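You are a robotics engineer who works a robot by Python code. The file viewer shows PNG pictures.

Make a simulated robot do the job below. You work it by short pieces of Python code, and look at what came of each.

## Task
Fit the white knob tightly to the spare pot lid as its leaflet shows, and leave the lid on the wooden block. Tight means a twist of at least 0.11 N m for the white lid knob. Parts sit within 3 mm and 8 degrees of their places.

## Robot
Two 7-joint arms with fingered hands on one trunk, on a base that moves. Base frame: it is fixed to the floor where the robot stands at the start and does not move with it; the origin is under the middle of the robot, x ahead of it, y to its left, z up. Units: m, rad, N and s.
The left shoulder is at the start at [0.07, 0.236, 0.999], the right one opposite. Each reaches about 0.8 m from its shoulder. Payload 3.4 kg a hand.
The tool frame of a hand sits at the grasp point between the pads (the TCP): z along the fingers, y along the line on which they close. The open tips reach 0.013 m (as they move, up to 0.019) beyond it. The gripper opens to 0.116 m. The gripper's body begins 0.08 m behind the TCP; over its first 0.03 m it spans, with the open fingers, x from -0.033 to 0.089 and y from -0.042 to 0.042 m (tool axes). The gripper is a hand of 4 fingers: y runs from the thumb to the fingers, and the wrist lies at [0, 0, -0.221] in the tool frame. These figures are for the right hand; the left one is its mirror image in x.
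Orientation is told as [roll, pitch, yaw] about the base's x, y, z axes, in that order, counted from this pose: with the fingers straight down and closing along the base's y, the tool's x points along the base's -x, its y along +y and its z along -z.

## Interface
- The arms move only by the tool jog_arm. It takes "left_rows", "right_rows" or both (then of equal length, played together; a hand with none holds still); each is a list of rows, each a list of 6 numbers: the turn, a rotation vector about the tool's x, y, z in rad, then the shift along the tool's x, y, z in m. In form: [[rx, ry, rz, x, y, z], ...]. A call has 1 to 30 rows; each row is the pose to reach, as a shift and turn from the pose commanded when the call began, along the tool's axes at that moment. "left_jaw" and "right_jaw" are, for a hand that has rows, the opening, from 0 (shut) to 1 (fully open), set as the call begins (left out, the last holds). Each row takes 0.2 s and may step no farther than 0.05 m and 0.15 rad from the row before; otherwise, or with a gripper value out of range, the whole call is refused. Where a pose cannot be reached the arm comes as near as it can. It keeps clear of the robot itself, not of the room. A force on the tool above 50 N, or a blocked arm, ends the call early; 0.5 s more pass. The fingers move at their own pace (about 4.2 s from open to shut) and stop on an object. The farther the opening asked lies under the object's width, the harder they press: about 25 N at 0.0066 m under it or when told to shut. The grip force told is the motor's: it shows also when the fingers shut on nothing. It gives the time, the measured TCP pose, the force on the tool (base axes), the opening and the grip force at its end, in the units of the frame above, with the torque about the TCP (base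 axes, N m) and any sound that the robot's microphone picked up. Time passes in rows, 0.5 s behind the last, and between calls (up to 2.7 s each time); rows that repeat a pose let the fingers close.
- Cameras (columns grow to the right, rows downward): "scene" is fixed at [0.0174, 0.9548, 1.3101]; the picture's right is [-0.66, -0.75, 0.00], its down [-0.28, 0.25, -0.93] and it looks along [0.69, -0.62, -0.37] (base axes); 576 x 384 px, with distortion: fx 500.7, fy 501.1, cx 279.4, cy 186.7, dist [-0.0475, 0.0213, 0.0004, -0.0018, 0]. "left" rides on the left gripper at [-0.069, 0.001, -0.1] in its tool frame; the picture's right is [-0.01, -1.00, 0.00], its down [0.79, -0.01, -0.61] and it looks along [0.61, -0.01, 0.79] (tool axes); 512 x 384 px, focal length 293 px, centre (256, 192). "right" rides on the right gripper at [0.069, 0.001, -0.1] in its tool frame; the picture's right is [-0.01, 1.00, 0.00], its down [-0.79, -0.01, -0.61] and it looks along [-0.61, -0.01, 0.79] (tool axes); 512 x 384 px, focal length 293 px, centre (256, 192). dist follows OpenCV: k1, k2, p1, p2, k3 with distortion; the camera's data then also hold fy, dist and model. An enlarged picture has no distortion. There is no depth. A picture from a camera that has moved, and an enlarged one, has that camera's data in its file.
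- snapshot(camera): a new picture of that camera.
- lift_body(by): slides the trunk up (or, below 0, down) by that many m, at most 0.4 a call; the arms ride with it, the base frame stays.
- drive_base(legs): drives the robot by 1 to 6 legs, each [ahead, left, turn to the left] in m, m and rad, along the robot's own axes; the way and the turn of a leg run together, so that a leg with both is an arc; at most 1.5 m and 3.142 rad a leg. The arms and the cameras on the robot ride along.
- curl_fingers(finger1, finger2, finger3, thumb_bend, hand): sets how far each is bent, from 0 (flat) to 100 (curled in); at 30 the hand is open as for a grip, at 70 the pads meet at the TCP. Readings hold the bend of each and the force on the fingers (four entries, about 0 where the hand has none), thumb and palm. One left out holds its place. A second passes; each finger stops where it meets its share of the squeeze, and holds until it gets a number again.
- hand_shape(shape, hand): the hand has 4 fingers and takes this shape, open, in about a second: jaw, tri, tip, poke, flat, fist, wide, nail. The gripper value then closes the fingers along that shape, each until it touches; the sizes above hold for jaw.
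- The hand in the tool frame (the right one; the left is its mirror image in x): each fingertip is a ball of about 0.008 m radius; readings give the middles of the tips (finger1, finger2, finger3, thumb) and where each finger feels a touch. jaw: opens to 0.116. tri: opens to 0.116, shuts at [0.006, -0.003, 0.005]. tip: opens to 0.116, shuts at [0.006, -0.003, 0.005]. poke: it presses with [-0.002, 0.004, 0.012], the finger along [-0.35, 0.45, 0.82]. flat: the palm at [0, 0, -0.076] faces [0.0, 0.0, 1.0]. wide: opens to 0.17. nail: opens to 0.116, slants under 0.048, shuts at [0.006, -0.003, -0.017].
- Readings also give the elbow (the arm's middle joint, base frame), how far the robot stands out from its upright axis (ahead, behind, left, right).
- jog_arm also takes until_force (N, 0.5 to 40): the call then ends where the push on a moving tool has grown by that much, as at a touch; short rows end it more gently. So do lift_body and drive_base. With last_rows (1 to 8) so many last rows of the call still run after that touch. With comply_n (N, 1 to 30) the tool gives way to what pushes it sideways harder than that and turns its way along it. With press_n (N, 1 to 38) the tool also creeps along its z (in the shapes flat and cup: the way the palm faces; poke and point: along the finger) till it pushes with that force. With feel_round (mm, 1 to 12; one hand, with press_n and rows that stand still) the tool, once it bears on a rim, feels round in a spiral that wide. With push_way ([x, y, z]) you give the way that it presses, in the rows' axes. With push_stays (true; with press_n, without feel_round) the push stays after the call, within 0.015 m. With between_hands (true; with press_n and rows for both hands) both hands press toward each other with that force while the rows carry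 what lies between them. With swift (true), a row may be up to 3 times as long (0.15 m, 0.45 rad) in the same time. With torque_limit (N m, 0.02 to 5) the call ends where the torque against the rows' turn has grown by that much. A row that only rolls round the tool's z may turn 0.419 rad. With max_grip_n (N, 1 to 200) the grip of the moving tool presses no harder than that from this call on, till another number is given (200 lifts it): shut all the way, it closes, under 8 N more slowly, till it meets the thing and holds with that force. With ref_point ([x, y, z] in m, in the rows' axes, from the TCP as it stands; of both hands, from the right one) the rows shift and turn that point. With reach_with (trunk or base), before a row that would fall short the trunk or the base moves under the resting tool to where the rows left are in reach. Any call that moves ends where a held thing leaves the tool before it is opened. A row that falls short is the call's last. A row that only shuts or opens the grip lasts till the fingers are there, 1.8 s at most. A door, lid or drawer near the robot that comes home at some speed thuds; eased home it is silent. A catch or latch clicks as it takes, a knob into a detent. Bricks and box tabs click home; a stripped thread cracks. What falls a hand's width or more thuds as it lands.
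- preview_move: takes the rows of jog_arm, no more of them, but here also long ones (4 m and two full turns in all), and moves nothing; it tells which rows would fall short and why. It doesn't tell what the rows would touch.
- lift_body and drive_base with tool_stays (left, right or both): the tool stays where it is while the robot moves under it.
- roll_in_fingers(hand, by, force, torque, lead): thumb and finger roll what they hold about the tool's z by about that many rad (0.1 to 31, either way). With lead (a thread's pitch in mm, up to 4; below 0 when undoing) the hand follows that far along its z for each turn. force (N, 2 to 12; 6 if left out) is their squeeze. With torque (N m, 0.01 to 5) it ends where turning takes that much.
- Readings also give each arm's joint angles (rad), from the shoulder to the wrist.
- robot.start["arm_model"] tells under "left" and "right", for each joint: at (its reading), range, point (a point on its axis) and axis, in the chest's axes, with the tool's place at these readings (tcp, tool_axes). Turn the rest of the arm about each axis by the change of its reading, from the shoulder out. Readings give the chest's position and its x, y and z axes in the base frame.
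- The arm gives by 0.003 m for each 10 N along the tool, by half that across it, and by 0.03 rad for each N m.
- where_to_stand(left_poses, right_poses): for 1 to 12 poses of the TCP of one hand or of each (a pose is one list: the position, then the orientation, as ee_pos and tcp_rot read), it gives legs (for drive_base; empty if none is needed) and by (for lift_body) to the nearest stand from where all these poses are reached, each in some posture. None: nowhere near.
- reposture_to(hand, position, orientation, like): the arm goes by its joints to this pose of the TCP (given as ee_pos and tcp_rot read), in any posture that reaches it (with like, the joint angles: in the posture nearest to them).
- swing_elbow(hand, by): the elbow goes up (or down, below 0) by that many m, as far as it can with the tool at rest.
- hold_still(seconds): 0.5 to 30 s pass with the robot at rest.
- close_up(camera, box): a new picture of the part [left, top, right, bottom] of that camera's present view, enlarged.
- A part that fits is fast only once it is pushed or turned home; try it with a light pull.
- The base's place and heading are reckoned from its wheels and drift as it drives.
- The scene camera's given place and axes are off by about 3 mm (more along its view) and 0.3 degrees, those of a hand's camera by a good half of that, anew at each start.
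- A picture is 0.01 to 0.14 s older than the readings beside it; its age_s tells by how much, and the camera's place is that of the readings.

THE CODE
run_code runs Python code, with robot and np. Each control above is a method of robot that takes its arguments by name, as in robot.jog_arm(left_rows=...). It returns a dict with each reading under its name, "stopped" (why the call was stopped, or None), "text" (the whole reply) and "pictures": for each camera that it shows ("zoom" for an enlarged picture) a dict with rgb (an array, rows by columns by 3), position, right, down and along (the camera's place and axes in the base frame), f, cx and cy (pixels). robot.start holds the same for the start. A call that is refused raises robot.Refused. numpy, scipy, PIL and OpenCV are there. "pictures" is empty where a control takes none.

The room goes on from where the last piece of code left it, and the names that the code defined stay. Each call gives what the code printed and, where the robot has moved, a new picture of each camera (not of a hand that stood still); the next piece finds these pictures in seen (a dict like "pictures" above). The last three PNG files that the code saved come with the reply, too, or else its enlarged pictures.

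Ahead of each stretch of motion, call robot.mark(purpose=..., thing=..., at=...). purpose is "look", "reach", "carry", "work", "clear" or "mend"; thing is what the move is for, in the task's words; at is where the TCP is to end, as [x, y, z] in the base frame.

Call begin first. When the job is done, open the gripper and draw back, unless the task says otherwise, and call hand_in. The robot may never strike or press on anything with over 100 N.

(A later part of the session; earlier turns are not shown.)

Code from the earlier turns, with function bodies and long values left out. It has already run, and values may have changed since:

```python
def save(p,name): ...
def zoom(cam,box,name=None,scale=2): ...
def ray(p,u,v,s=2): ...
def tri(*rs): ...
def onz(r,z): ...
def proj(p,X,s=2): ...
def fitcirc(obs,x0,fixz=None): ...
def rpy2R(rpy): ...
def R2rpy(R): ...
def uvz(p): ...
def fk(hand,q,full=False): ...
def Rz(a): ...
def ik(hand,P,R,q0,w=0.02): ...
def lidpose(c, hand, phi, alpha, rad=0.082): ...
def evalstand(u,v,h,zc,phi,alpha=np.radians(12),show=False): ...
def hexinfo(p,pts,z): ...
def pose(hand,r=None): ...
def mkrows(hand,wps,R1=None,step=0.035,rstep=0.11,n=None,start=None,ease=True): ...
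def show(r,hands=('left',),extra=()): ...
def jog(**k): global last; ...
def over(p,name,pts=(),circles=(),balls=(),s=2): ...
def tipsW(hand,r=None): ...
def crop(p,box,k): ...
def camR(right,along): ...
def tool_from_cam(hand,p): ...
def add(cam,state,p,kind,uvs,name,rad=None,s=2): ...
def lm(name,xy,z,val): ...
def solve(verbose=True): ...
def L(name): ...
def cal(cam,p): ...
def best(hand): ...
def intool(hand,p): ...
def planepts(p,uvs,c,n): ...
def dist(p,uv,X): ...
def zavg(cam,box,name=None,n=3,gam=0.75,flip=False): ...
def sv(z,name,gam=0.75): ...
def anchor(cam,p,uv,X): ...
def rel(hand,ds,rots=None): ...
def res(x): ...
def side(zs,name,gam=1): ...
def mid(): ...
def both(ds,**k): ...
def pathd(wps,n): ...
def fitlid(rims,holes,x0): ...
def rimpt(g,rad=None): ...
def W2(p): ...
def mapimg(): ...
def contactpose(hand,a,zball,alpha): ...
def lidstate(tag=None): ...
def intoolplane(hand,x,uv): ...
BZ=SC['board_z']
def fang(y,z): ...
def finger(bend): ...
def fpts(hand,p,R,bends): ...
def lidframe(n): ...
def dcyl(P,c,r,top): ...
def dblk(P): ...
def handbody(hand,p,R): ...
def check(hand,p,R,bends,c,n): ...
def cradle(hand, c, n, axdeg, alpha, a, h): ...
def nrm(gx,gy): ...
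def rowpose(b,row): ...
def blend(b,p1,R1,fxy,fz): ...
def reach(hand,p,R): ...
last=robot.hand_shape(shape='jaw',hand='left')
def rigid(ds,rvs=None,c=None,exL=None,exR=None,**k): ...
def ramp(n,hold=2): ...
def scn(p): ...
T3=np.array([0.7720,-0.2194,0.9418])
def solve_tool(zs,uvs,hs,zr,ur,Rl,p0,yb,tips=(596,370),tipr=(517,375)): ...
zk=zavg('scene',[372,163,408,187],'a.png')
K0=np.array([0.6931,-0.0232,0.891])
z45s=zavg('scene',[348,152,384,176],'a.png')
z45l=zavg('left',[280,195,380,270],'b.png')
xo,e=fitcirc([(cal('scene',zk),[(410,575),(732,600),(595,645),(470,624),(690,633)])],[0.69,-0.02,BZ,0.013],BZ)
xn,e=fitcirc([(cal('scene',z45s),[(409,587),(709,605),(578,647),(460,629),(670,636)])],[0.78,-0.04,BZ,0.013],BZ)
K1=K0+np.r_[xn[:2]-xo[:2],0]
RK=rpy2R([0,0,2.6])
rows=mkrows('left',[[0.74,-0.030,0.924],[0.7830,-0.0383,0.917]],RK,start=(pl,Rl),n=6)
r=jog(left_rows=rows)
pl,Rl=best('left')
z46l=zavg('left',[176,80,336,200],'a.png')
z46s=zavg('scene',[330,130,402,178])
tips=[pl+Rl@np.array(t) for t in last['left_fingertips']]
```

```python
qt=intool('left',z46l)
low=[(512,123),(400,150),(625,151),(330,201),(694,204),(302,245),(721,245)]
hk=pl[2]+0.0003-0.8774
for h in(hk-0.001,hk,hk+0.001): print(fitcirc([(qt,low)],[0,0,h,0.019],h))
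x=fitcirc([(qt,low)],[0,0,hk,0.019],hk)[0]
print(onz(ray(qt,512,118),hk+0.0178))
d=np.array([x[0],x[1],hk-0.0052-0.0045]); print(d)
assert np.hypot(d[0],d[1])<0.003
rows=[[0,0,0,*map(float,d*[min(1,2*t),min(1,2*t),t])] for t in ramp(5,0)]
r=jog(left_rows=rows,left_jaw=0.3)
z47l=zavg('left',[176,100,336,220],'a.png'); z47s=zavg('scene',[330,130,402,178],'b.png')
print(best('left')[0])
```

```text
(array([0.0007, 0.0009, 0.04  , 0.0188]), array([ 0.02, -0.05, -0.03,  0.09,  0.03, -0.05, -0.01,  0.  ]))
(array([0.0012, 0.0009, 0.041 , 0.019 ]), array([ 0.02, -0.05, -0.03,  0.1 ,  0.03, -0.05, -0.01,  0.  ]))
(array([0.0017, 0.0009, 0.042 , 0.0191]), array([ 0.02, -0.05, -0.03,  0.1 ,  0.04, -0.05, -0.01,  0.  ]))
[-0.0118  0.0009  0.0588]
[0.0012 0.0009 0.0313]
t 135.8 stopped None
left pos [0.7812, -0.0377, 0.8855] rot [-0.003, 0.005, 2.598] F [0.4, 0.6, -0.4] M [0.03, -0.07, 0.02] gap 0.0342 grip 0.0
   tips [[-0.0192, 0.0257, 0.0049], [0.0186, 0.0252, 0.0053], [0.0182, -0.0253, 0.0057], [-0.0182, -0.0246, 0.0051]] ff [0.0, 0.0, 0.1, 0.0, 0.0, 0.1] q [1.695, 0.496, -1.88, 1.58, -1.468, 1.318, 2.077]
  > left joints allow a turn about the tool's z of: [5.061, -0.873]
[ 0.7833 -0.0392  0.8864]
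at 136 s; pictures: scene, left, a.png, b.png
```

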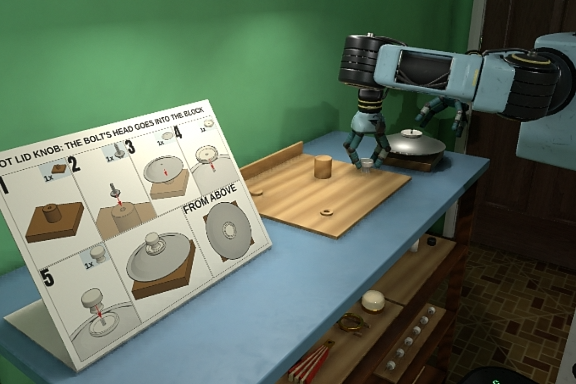

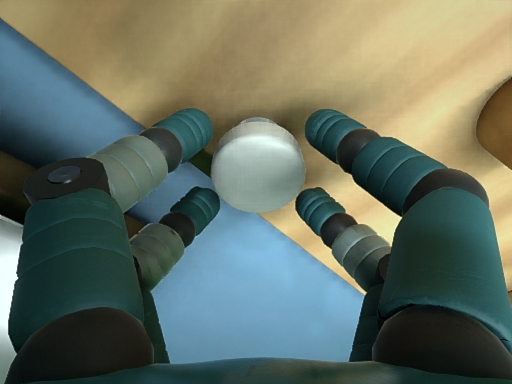

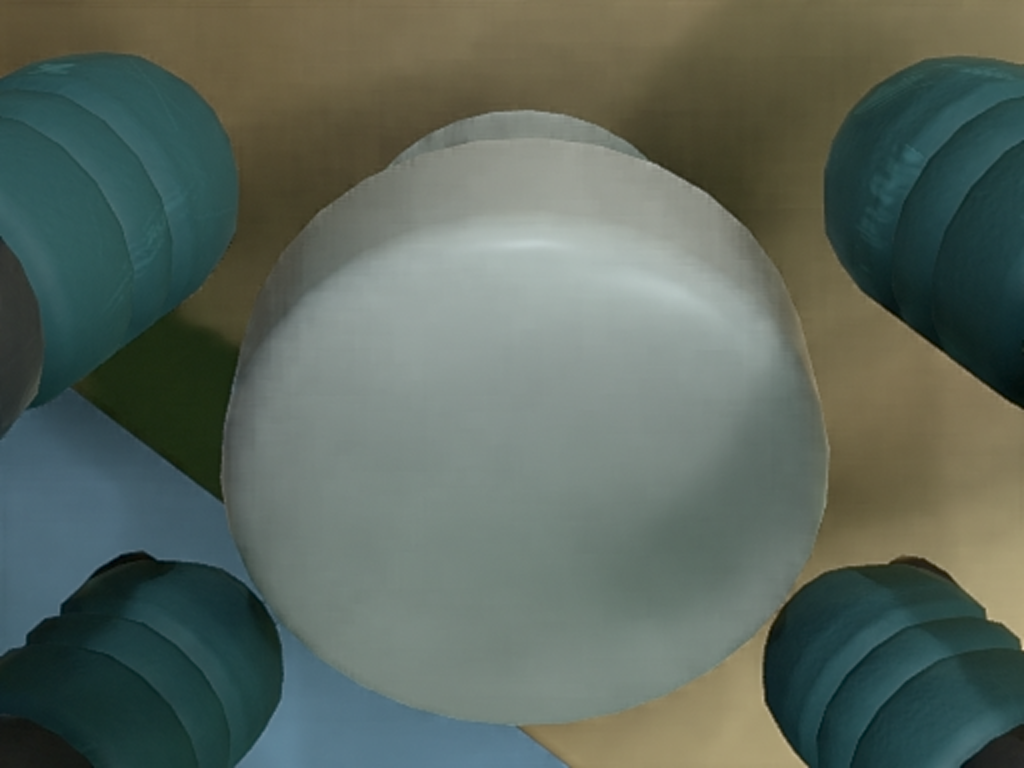

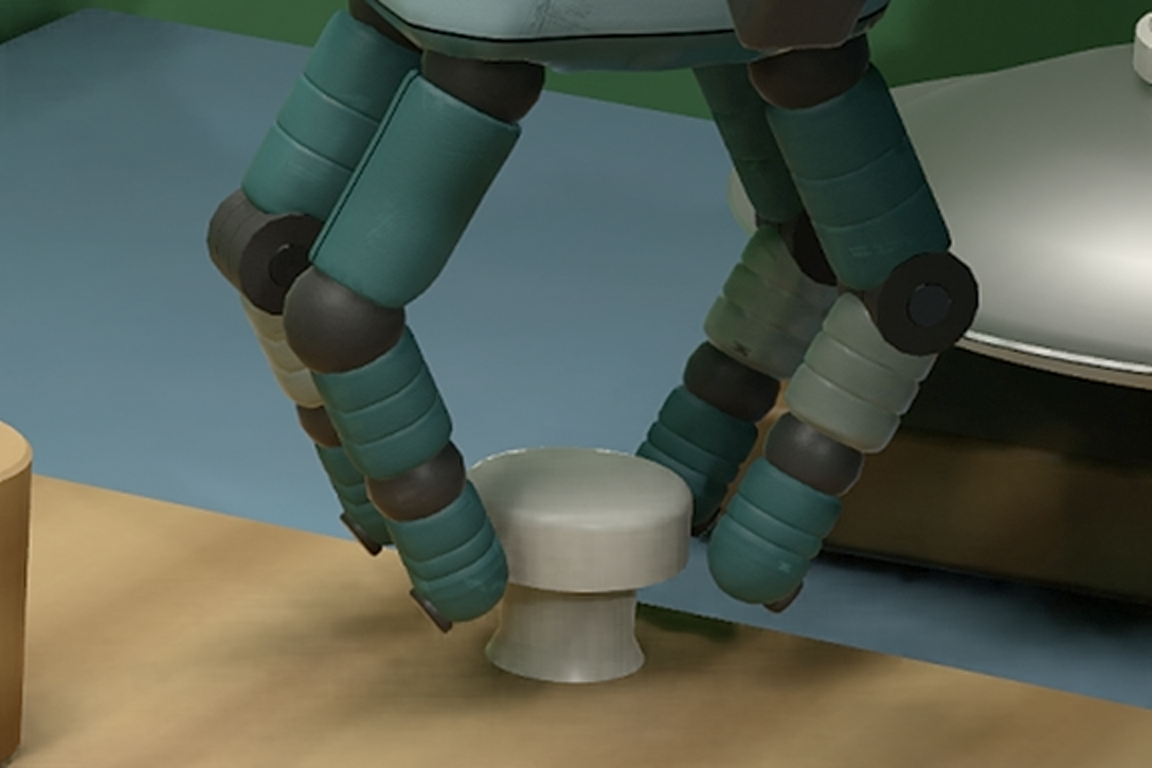

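```python
r=jog(left_rows=[[0,0,0,0,0,0]]*3,left_jaw=0.0,max_grip_n=10)
z48l=zavg('left',[176,100,336,220],'a.png'); z48s=zavg('scene',[348,150,384,174],'b.png')
```

```text
t 137.3 stopped None
left pos [0.781, -0.0376, 0.8855] rot [-0.003, 0.005, 2.598] F [-0.6, 0.4, -0.2] M [0.02, -0.04, -0.02] gap 0.0169 grip 7.2
   tips [[-0.0198, 0.0143, 0.0034], [0.0192, 0.0149, 0.0042], [0.0182, -0.0162, 0.0037], [-0.0191, -0.0151, 0.0042]] ff [7.2, 6.8, 8.8, 0.0, 7.5, 0.0] q [1.695, 0.497, -1.88, 1.58, -1.468, 1.318, 2.077]
  > left_mean force: [0.06, 0.0, 0.07]
  > left_touch: [[-0.0146, 0.0113, 0.0046], [0.0137, 0.0104, 0.0051], [0.0135, -0.0119, 0.0053], [-0.0144, -0.0126, 0.004]]
  > right_mean force: [-0.08, 0.05, -0.02]
  > left joints allow a turn about the tool's z of: [5.061, -0.873]
at 137 s; pictures: scene, left, a.png, b.png
```

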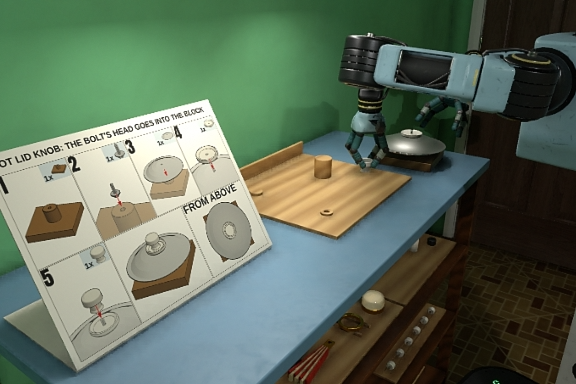

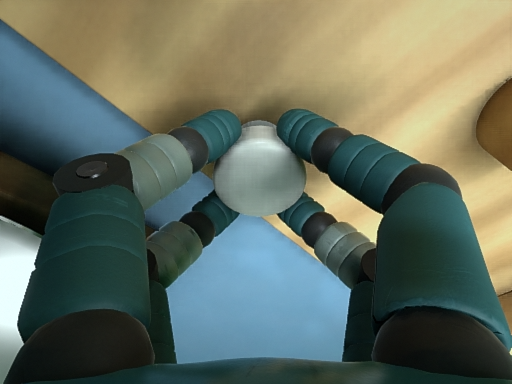

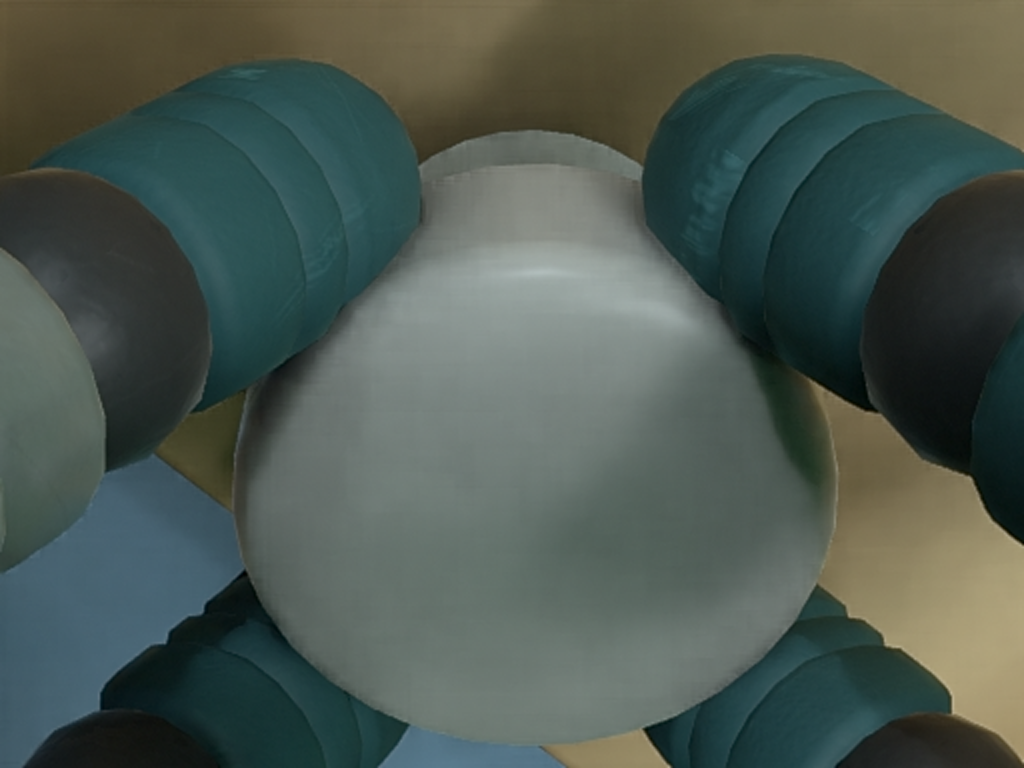

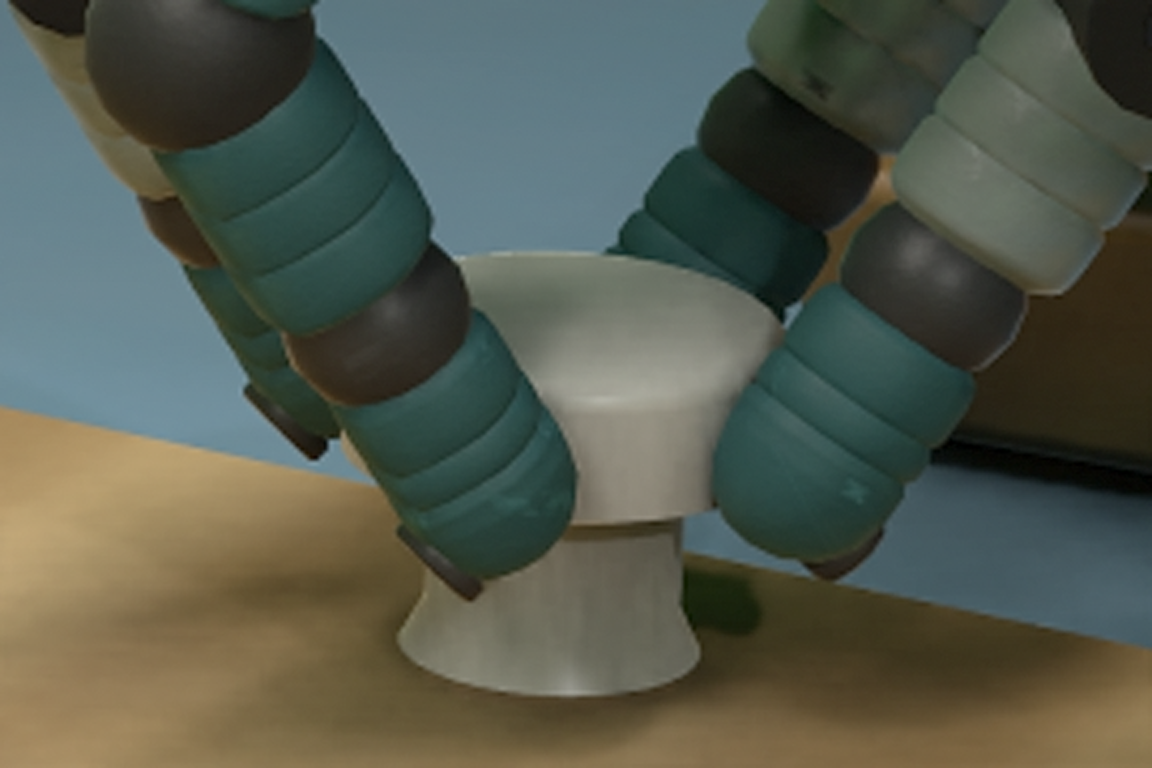

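```python
robot.mark(purpose='carry',thing='white lid knob',at=[0.772,-0.22,0.966])
pl,Rl=best('left'); RK2=rpy2R([0,0,3.2])
rows=mkrows('left',[pl+[0,-0.004,0.035],[0.780,-0.085,0.972],[0.774,-0.18,0.994],[T3[0],T3[1]-0.0003,0.976]],RK2,start=(pl,Rl),n=13)
print(robot.preview_move(left_rows=rows)['text'])
r=jog(left_rows=rows)
pl,Rl=best('left'); print(pl,R2rpy(Rl))
z49l=zavg('left',[176,70,336,190],'a.png'); z49s=zavg('scene',[390,112,432,140],'b.png'); z49r=zavg('right',[199,200,319,290],'c.png',gam=0.55)
```

```text
every row is in reach
left fingertips at the last pose, as now bent (base frame): [[0.754, -0.234, 0.972], [0.792, -0.233, 0.972], [0.79, -0.202, 0.972], [0.753, -0.205, 0.972]]
t 140.5 stopped None
left pos [0.7715, -0.2205, 0.9754] rot [0.004, -0.001, -3.085] F [0.0, -0.5, -0.2] M [0.03, 0.04, -0.01] gap 0.0176 grip 7.5
   tips [[-0.0198, 0.0143, 0.0034], [0.0192, 0.0149, 0.0042], [0.0182, -0.0162, 0.0037], [-0.0191, -0.0151, 0.0042]] ff [6.1, 6.1, 7.9, 0.0, 6.9, 0.1] q [1.813, -0.079, -1.775, 1.112, -1.255, 1.48, 2.775]
  > left_touch: [[-0.0139, 0.011, 0.0051], [0.0137, 0.0114, 0.0047], [0.0139, -0.0118, 0.0049], [-0.0131, -0.0123, 0.0042]]
  > left joints allow a turn about the tool's z of: [5.76, -0.175]
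[ 0.7723 -0.2204  0.9752] [ 0.0036 -0.0014 -3.083 ]
at 141 s; pictures: scene, left, a.png, b.png, c.png
```

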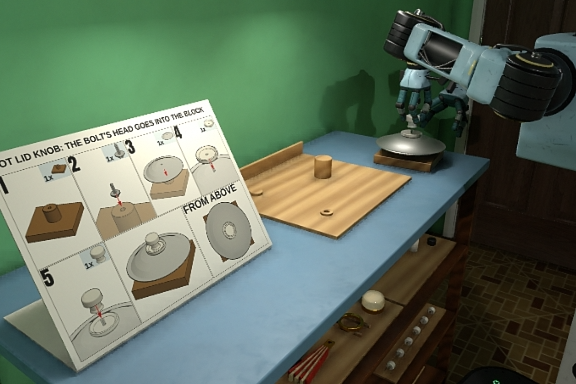

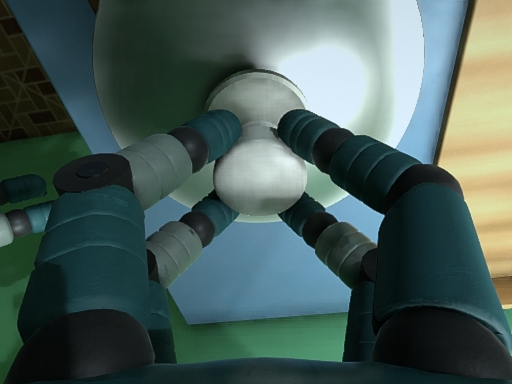

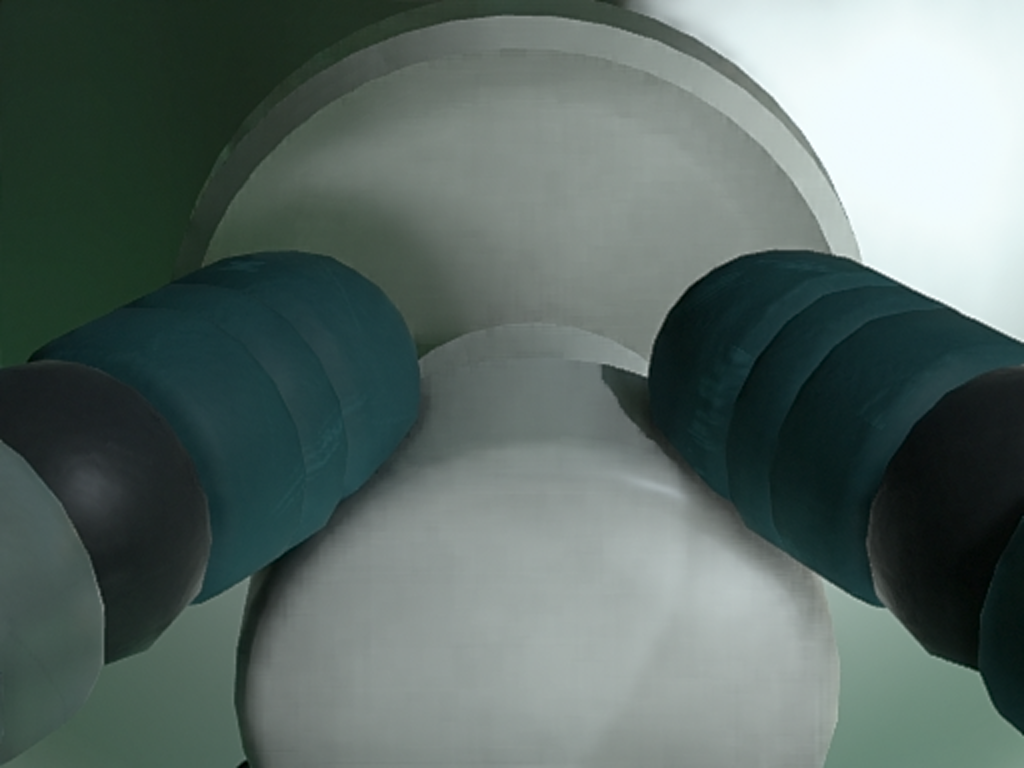

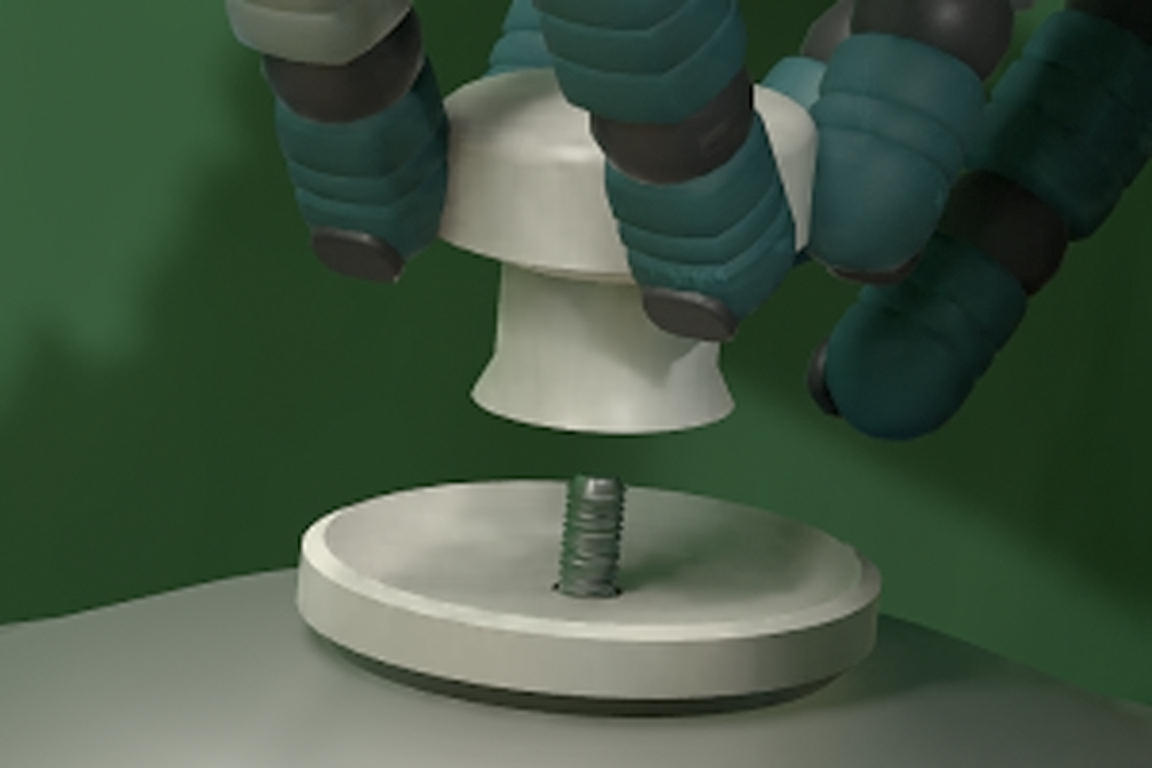

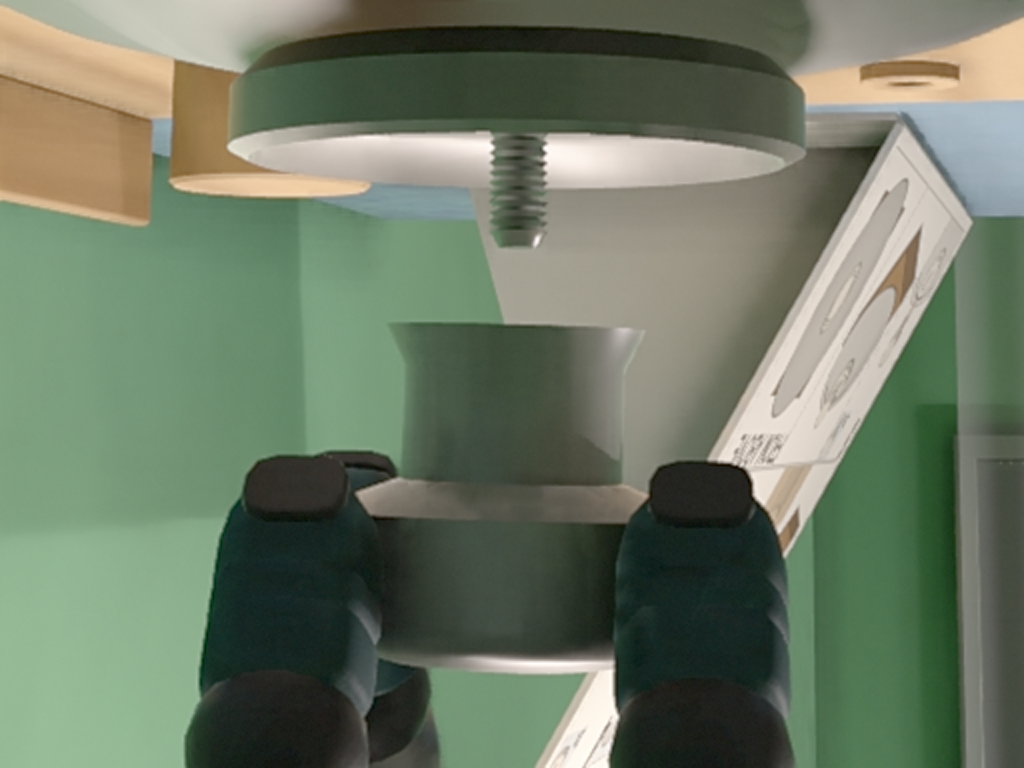

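```python
qs=anchor('scene',z49s,(597,479),T3); qr=anchor('right',z49r,(517.5,247),T3)
KB,e=tri(ray(qs,603.5,401),ray(qr,517.5,326)); print((KB-T3)*1000,e)
BB,e=tri(ray(qs,589,590),ray(qr,519,126)); print('bolt foot',(BB-T3)*1000,e)
DC,e=tri(ray(qs,591,561),ray(qr,516,150)); print('disc',(DC-T3)*1000,e)
qt=intool('left',z49l)
print('knob foot in tool',fitcirc([(qt,[(420,358),(470,332),(533,322),(595,332),(648,362)])],[0,0,0.027,0.013],0.027))
print('disc in tool',fitcirc([(qt,[(180,265),(862,263),(520,15),(260,124),(785,124),(370,46),(672,46)])],[0,0,0.045,0.029],0.045))
for uv in((389,322),(646,330)):
    o,d=ray(qr,*uv); print(o+d*(KB[1]-o[1])/d[1])
```

```text
[0.0121 0.1031 8.0579] [np.float64(0.00018872022814442872), np.float64(0.00018872022814462008)]
bolt foot [  0.0315  -0.786  -12.0629] [np.float64(0.0001469466068817822), np.float64(0.00014694660688162981)]
disc [ 0.4123 -1.3887 -9.3726] [np.float64(0.0003581824313178284), np.float64(0.0003581824313177771)]
knob foot in tool (array([ 0.    , -0.0006,  0.027 ,  0.0131]), array([ 0.01, -0.  , -0.02,  0.03, -0.01,  0.  ]))
disc in tool (array([-0.0002,  0.0001,  0.045 ,  0.029 ]), array([ 0.  , -0.02, -0.04, -0.02,  0.04,  0.05, -0.02,  0.  ]))
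[ 0.7849 -0.2193  0.9494]
[ 0.759  -0.2193  0.9499]
at 141 s; pictures: none, as the robot has not moved
```

```python
zz=[0.003,0.006,0.0075,0.009,0.0105,0.012,0.0135,0.015,0.0165,0.018,0.0195,0.021]
r=jog(left_rows=rel('left',[[0,-0.0002,-z] for z in zz]),until_force=3.0)
pl,Rl=best('left'); print(pl,R2rpy(Rl))
z50s=zavg('scene',[390,112,432,140],'b.png'); z50r=zavg('right',[199,190,319,280],'c.png',gam=0.55)
```

```text
t 143.2 stopped stopped in row 11 (left hand): the force on the tool changed by as much as was asked; the commanded pose now lies on the row's line, as far along as the tool got
left pos [0.7723, -0.2214, 0.9601] rot [0.002, -0.003, -3.085] F [-1.6, 0.7, -1.2] M [0.05, 0.05, -0.01] gap 0.0163 grip 8.5
   tips [[-0.0198, 0.0143, 0.0034], [0.0192, 0.0149, 0.0042], [0.0193, -0.0155, 0.0041], [-0.0191, -0.0151, 0.0042]] ff [7.0, 6.7, 9.2, 0.0, 9.3, 0.1] q [1.785, -0.082, -1.792, 1.112, -1.269, 1.454, 2.775]
  > left_touch: [[-0.0144, 0.0102, 0.0048], [0.0139, 0.0108, 0.0053], [0.014, -0.0124, 0.0046], [-0.0142, -0.0114, 0.0047]]
  > left joints allow a turn about the tool's z of: [5.76, -0.175]
  > stopped in row 11 (left hand): the force on the tool changed by as much as was asked; the commanded pose now lies on the row's line, as far along as the tool got
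[ 0.7732 -0.2208  0.96  ] [ 0.0009 -0.0038 -3.0851]
at 143 s; pictures: scene, left, b.png, c.png
```

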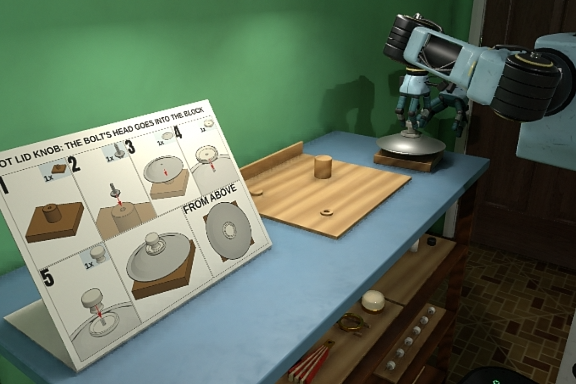

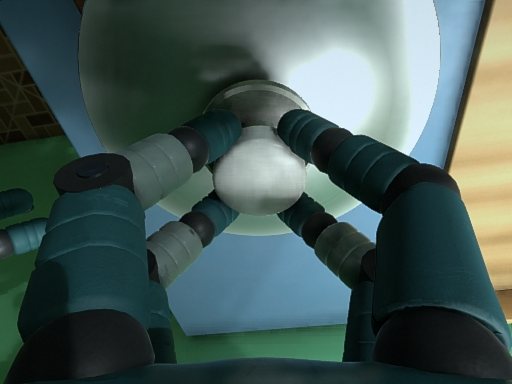

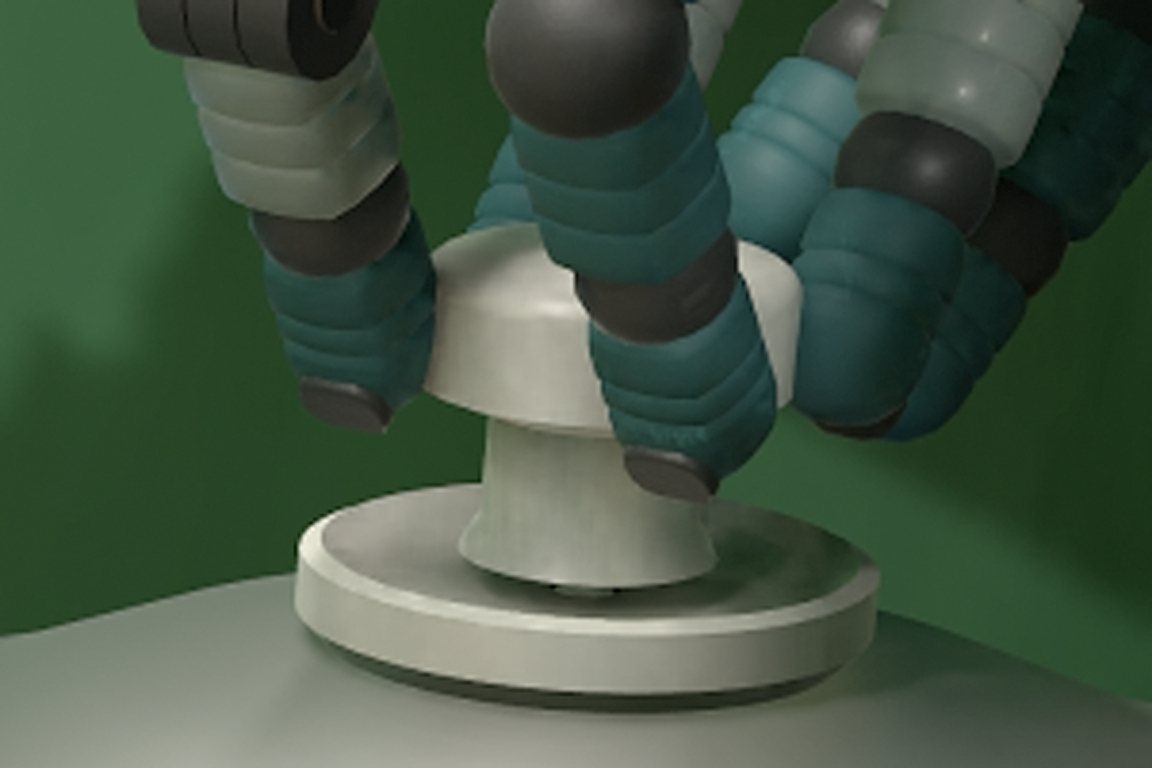

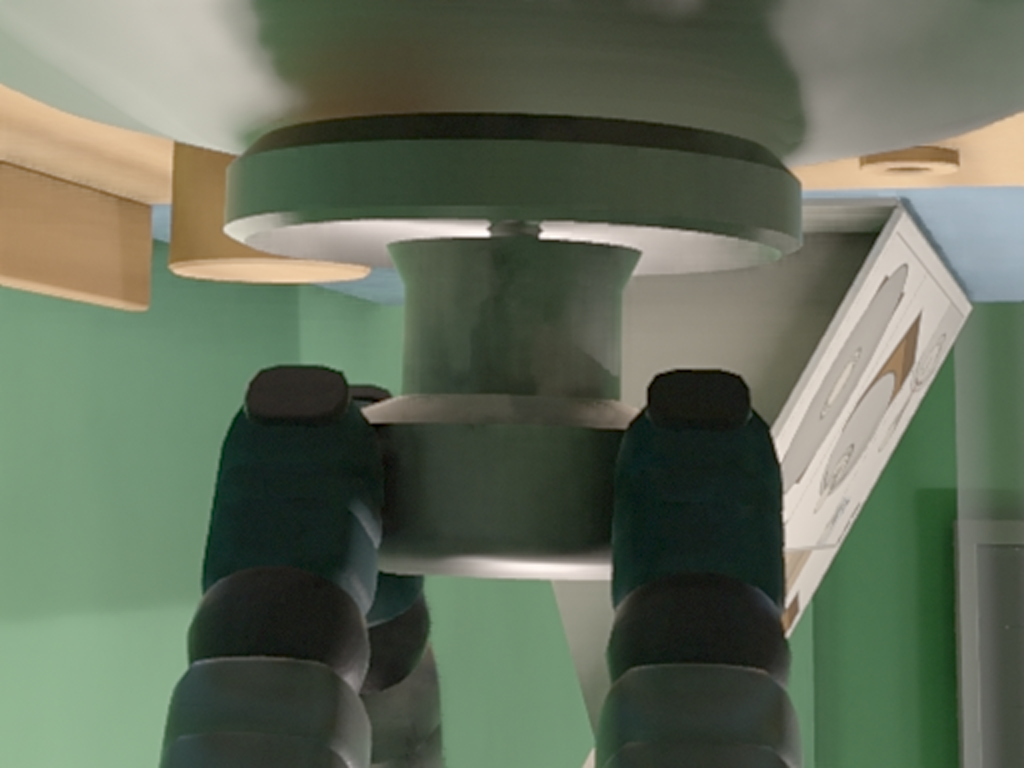

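```python
robot.mark(purpose='work',thing='white lid knob',at=[0.772,-0.2205,0.956])
sh=Rl.T@np.array([-0.0004,0.0001,-0.0008])
angs=np.cumsum([0.14]+[0.32]*16+[0.2,0.1]); print(angs[-1])
rows=[[0,0,float(a),*map(float,sh)] for a in angs]
r=jog(left_rows=rows,press_n=3,torque_limit=0.15)
print(r['text'][-600:])
pl,Rl=best('left'); print(pl,R2rpy(Rl))
z51s=zavg('scene',[390,112,432,140],'b.png'); z51r=zavg('right',[199,190,319,280],'c.png',gam=0.55)
```

```text
5.56
t 147.6 stopped None
left pos [0.7716, -0.2212, 0.9586] rot [-0.004, -0.002, -2.361] F [-1.4, 0.7, 2.6] M [-0.03, 0.05, 0.06] gap 0.017 grip 9.9
   tips [[-0.0198, 0.0143, 0.0034], [0.0192, 0.0149, 0.0042], [0.0193, -0.0155, 0.0041], [-0.0191, -0.0151, 0.0042]] ff [8.6, 9.5, 11.3, 0.0, 11.6, 0.1] q [1.642, -0.073, -1.592, 1.1, -1.494, 1.583, -2.763]
  > left_touch: [[-0.0143, 0.0105, 0.0052], [0.0143, 0.0102, 0.0041], [0.0149, -0.0121, 0.0042], [-0.0138, -0.012, 0.0046]]
  > left joints allow a turn about the tool's z of: [0.175, -5.76]
ger forces: [0.0, 0.0, 0.1, 0.0, 0.1, 0.1]
right_fingertips: [[0.0188, 0.0619, 0.0041], [-0.0184, 0.0624, 0.0038], [-0.0183, -0.0614, 0.0047], [0.019, -0.0608, 0.0042]]
right_joint angles: [1.304, 1.196, -1.428, 1.686, -1.009, 1.152, 0.328]
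right_elbow: [0.4797, -0.6217, 1.1298]
left joints allow a turn about the tool's z of: [0.175, -5.76]
trunk travel left (down, up): [-0.664, 0.276]
robot x, y, heading: [0.2861, -0.1399, -0.0]
stands out: [0.554, 0.263, 0.291, 0.546]
chest position: [0.2889, -0.1428, 1.157]
chest axes: [[1.0, 0.0054, -0.0024], [-0.0054, 1.0, 0.0015], [0.0024, -0.0015, 1.0]]
[ 0.7735 -0.2207  0.9584] [-0.0052  0.0002 -2.3606]
at 148 s; pictures: scene, left, b.png, c.png
```

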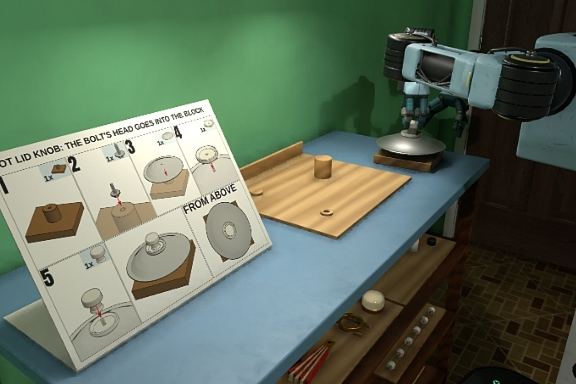

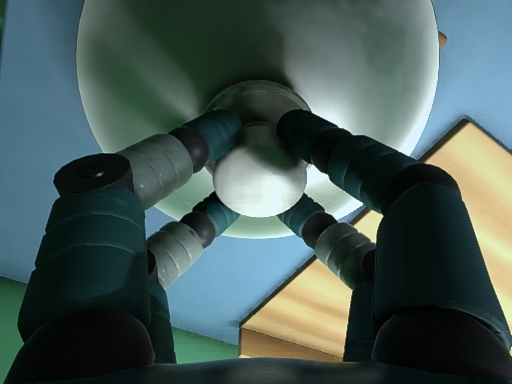

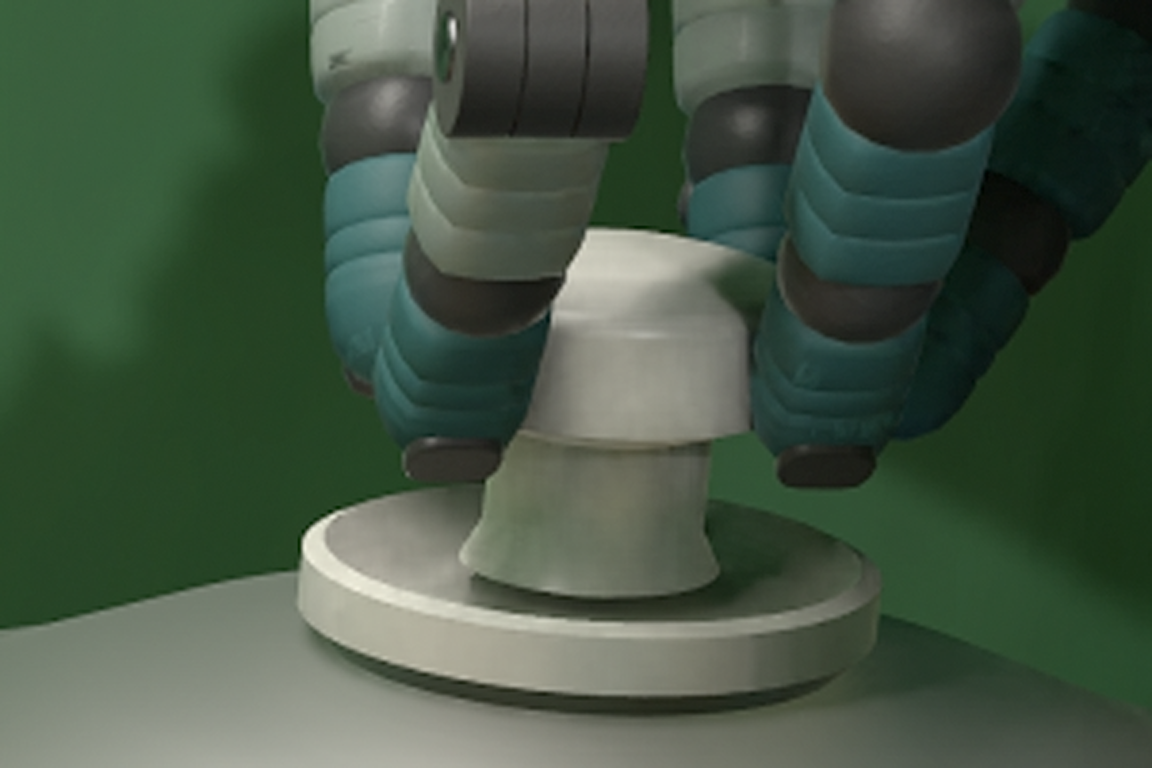

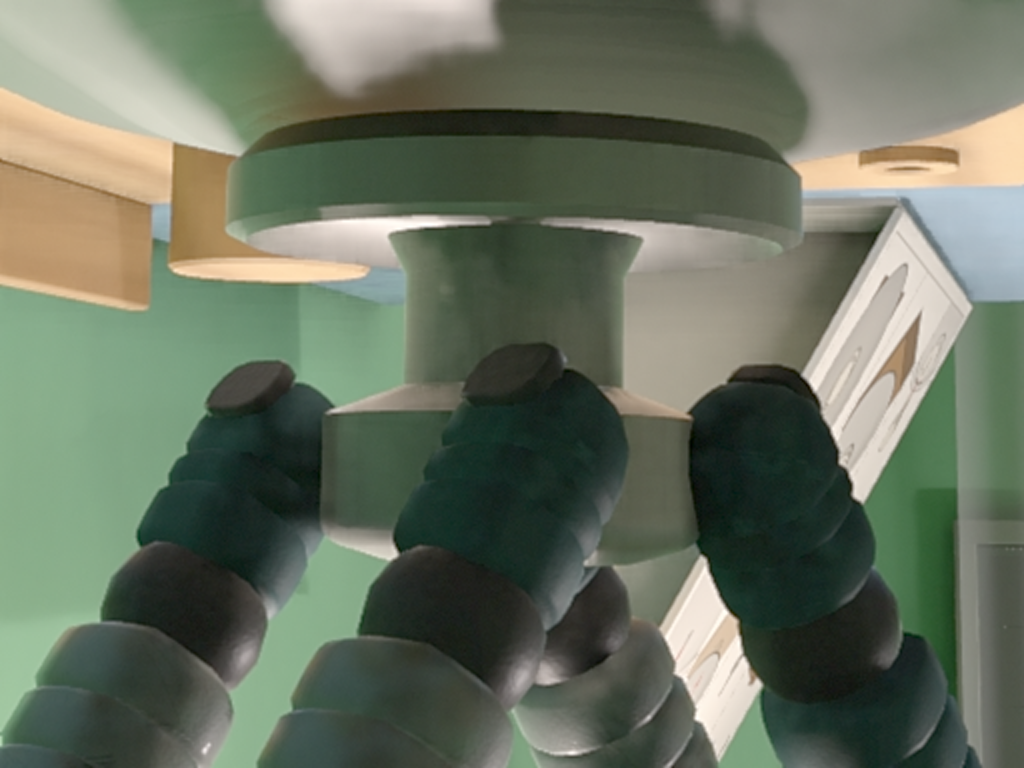

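```python
def rewind(total,shw):
    sh=pose('left')[1].T@np.array(shw)
    n=int(np.ceil((total-0.34)/0.415)); angs=np.cumsum([0.14]+[(total-0.34)/n]*n+[0.2])
    rows=[[0,0,0,0,0,0]]+[[0,0,-float(a),*map(float,sh)] for a in angs]
    return jog(left_rows=rows,left_jaw=0.27)
robot.mark(purpose='work',thing='white lid knob',at=[0.772,-0.2205,0.957])
r=rewind(5.56,[-0.0004,0.0001,0.001])
z52l=zavg('left',[176,100,336,220],'a.png'); z52s=zavg('scene',[390,112,432,140],'b.png'); z52r=zavg('right',[199,190,319,280],'c.png',gam=0.55)
```

```text
t 152.1 stopped None
left pos [0.7717, -0.2207, 0.9581] rot [-0.002, -0.007, -3.084] F [0.9, -0.1, 0.6] M [0.0, 0.03, -0.01] gap 0.0304 grip 0.1
   tips [[-0.0194, 0.0239, 0.0045], [0.0189, 0.023, 0.0047], [0.0193, -0.0244, 0.0038], [-0.0186, -0.0251, 0.0049]] ff [0.0, 0.0, 0.1, 0.0, 0.0, 0.0] q [1.759, -0.08, -1.759, 1.108, -1.309, 1.477, 2.782]
  > left joints allow a turn about the tool's z of: [5.76, -0.175]
at 152 s; pictures: scene, left, a.png, b.png, c.png
```

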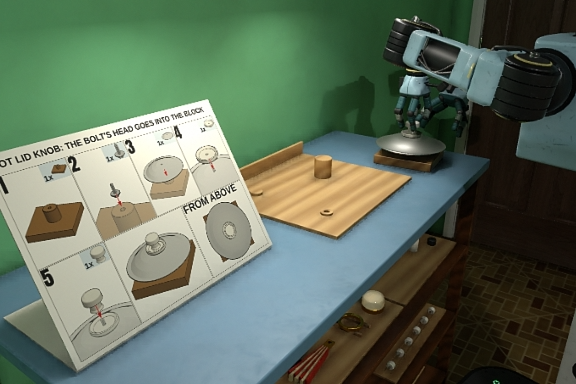

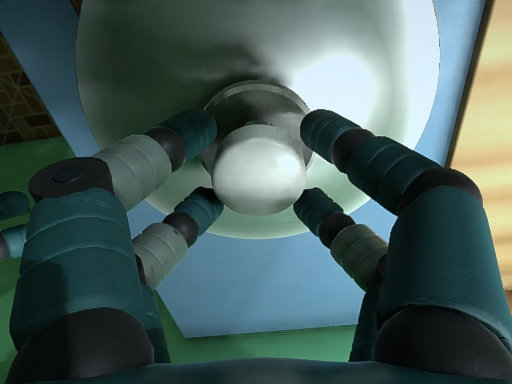

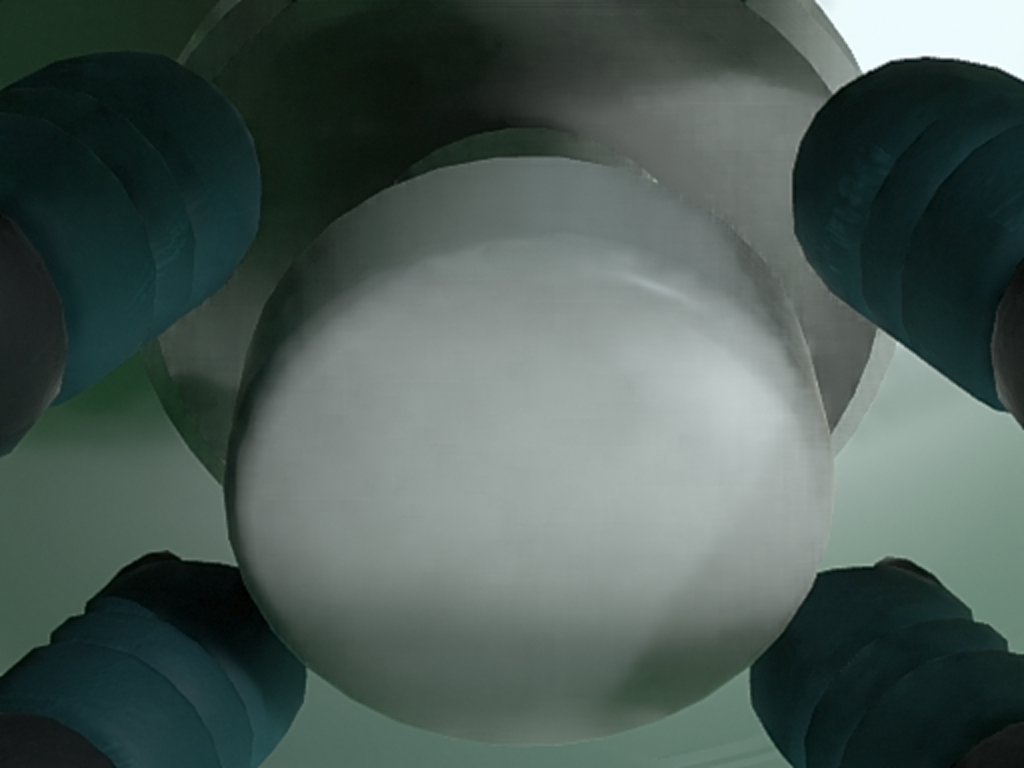

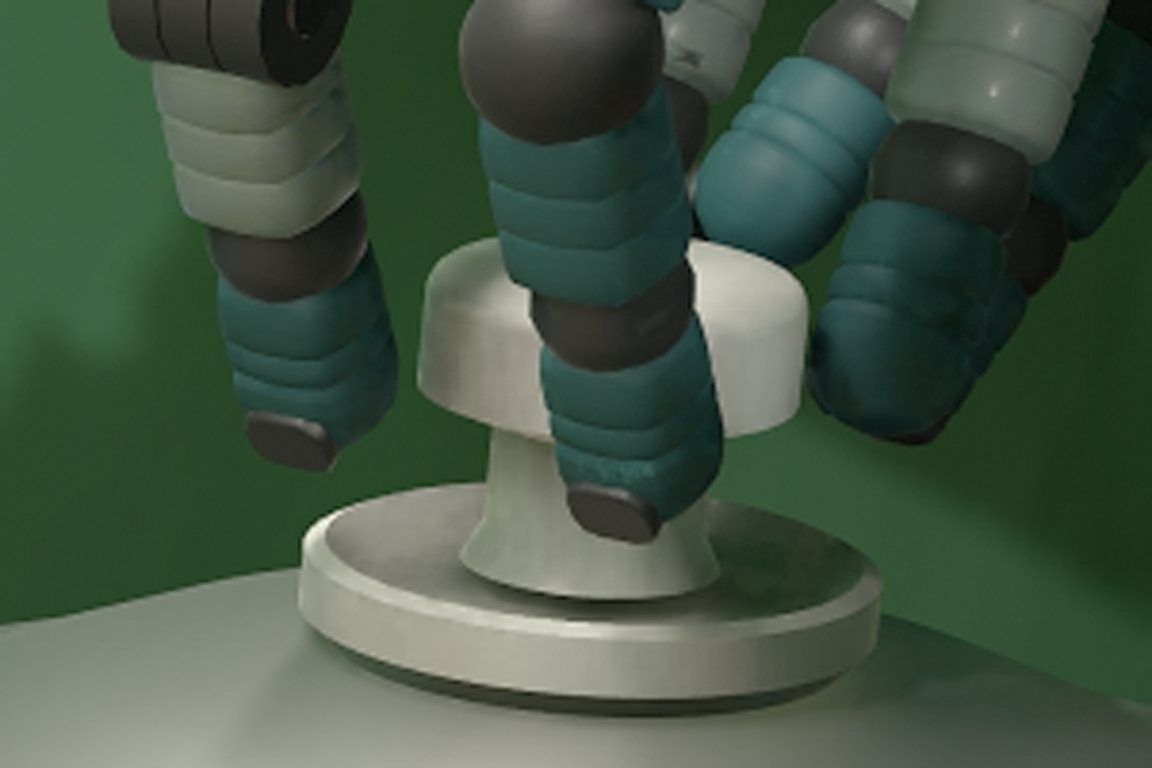

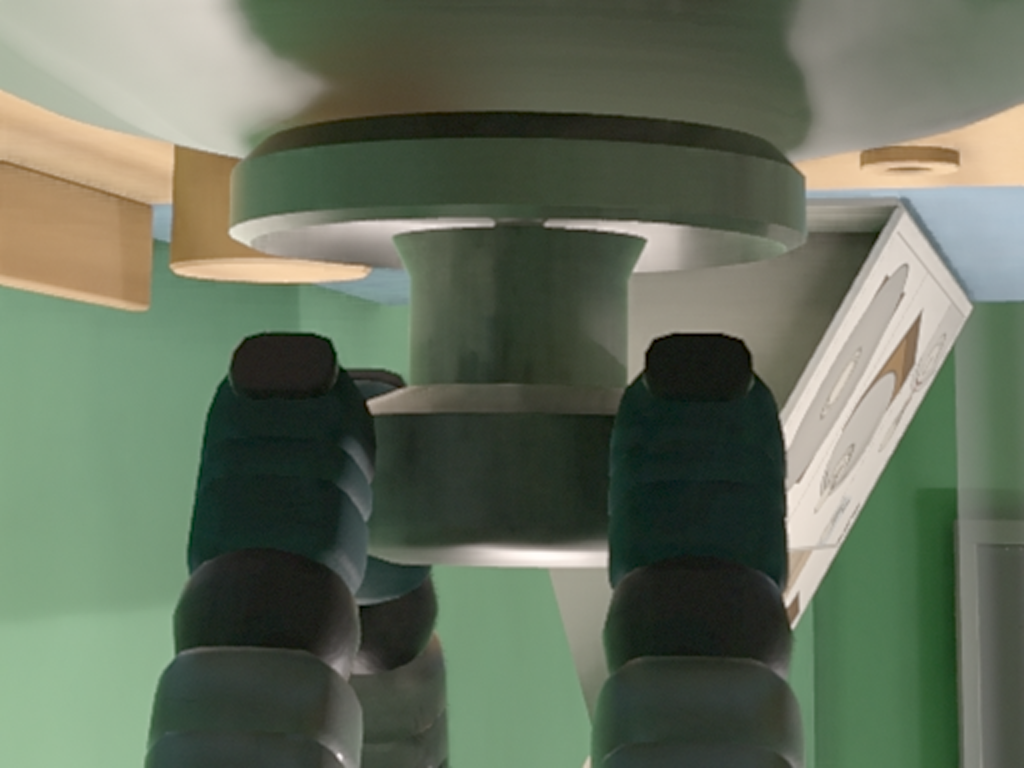

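```python
def stroke(angs,shw,press=3,tl=0.15,grip=10,pitch=0.001):
    sh=pose('left')[1].T@np.array(shw)
    jog(left_rows=[[0,0,0,*map(float,sh)]]*2,left_jaw=0.0,max_grip_n=grip)
    rows=[[0,0,float(a),0,0,0] for a in angs]
    return jog(left_rows=rows,press_n=press,torque_limit=tl)
r=stroke(np.cumsum([0.14]+[0.32]*16+[0.2,0.1]),[-0.0008,-0.0002,0.0002])
pl,Rl=best('left'); print(pl,R2rpy(Rl))
z53s=zavg('scene',[390,112,432,140],'b.png'); z53r=zavg('right',[199,190,319,280],'c.png',gam=0.55)
```

```text
t 154.0 stopped None
left pos [0.7705, -0.2212, 0.9561] rot [-0.002, -0.005, -3.086] F [0.1, -0.1, 0.2] M [0.0, 0.04, 0.03] gap 0.0161 grip 8.6
   tips [[-0.0192, 0.0149, 0.0054], [0.0185, 0.015, 0.0034], [0.0187, -0.017, 0.0045], [-0.0194, -0.0151, 0.0038]] ff [6.3, 7.2, 6.0, 0.0, 7.7, 0.0] q [1.759, -0.08, -1.759, 1.11, -1.309, 1.477, 2.782]
  > left_touch: [[-0.0138, 0.0117, 0.0051], [0.0142, 0.0101, 0.0046], [0.0151, -0.0129, 0.0058], [-0.015, -0.0124, 0.0047]]
  > left joints allow a turn about the tool's z of: [5.76, -0.175]
t 158.4 stopped None
left pos [0.7722, -0.2207, 0.9572] rot [-0.005, -0.002, -2.361] F [1.3, -0.4, 1.8] M [0.01, -0.03, 0.03] gap 0.0165 grip 9.9
   tips [[-0.019, 0.0144, 0.0043], [0.0185, 0.015, 0.0034], [0.0191, -0.0165, 0.0047], [-0.0194, -0.0151, 0.0038]] ff [9.3, 10.2, 8.4, 0.0, 7.8, 0.0] q [1.635, -0.07, -1.585, 1.108, -1.504, 1.585, -2.759]
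  > left_touch: [[-0.0138, 0.0118, 0.005], [0.0155, 0.011, 0.0049], [0.0141, -0.0129, 0.0037], [-0.0152, -0.0108, 0.0044]]
  > left joints allow a turn about the tool's z of: [0.175, -5.76]
[ 0.7726 -0.2203  0.9561] [-0.0053 -0.0019 -2.3618]
at 158 s; pictures: scene, left, b.png, c.png
```

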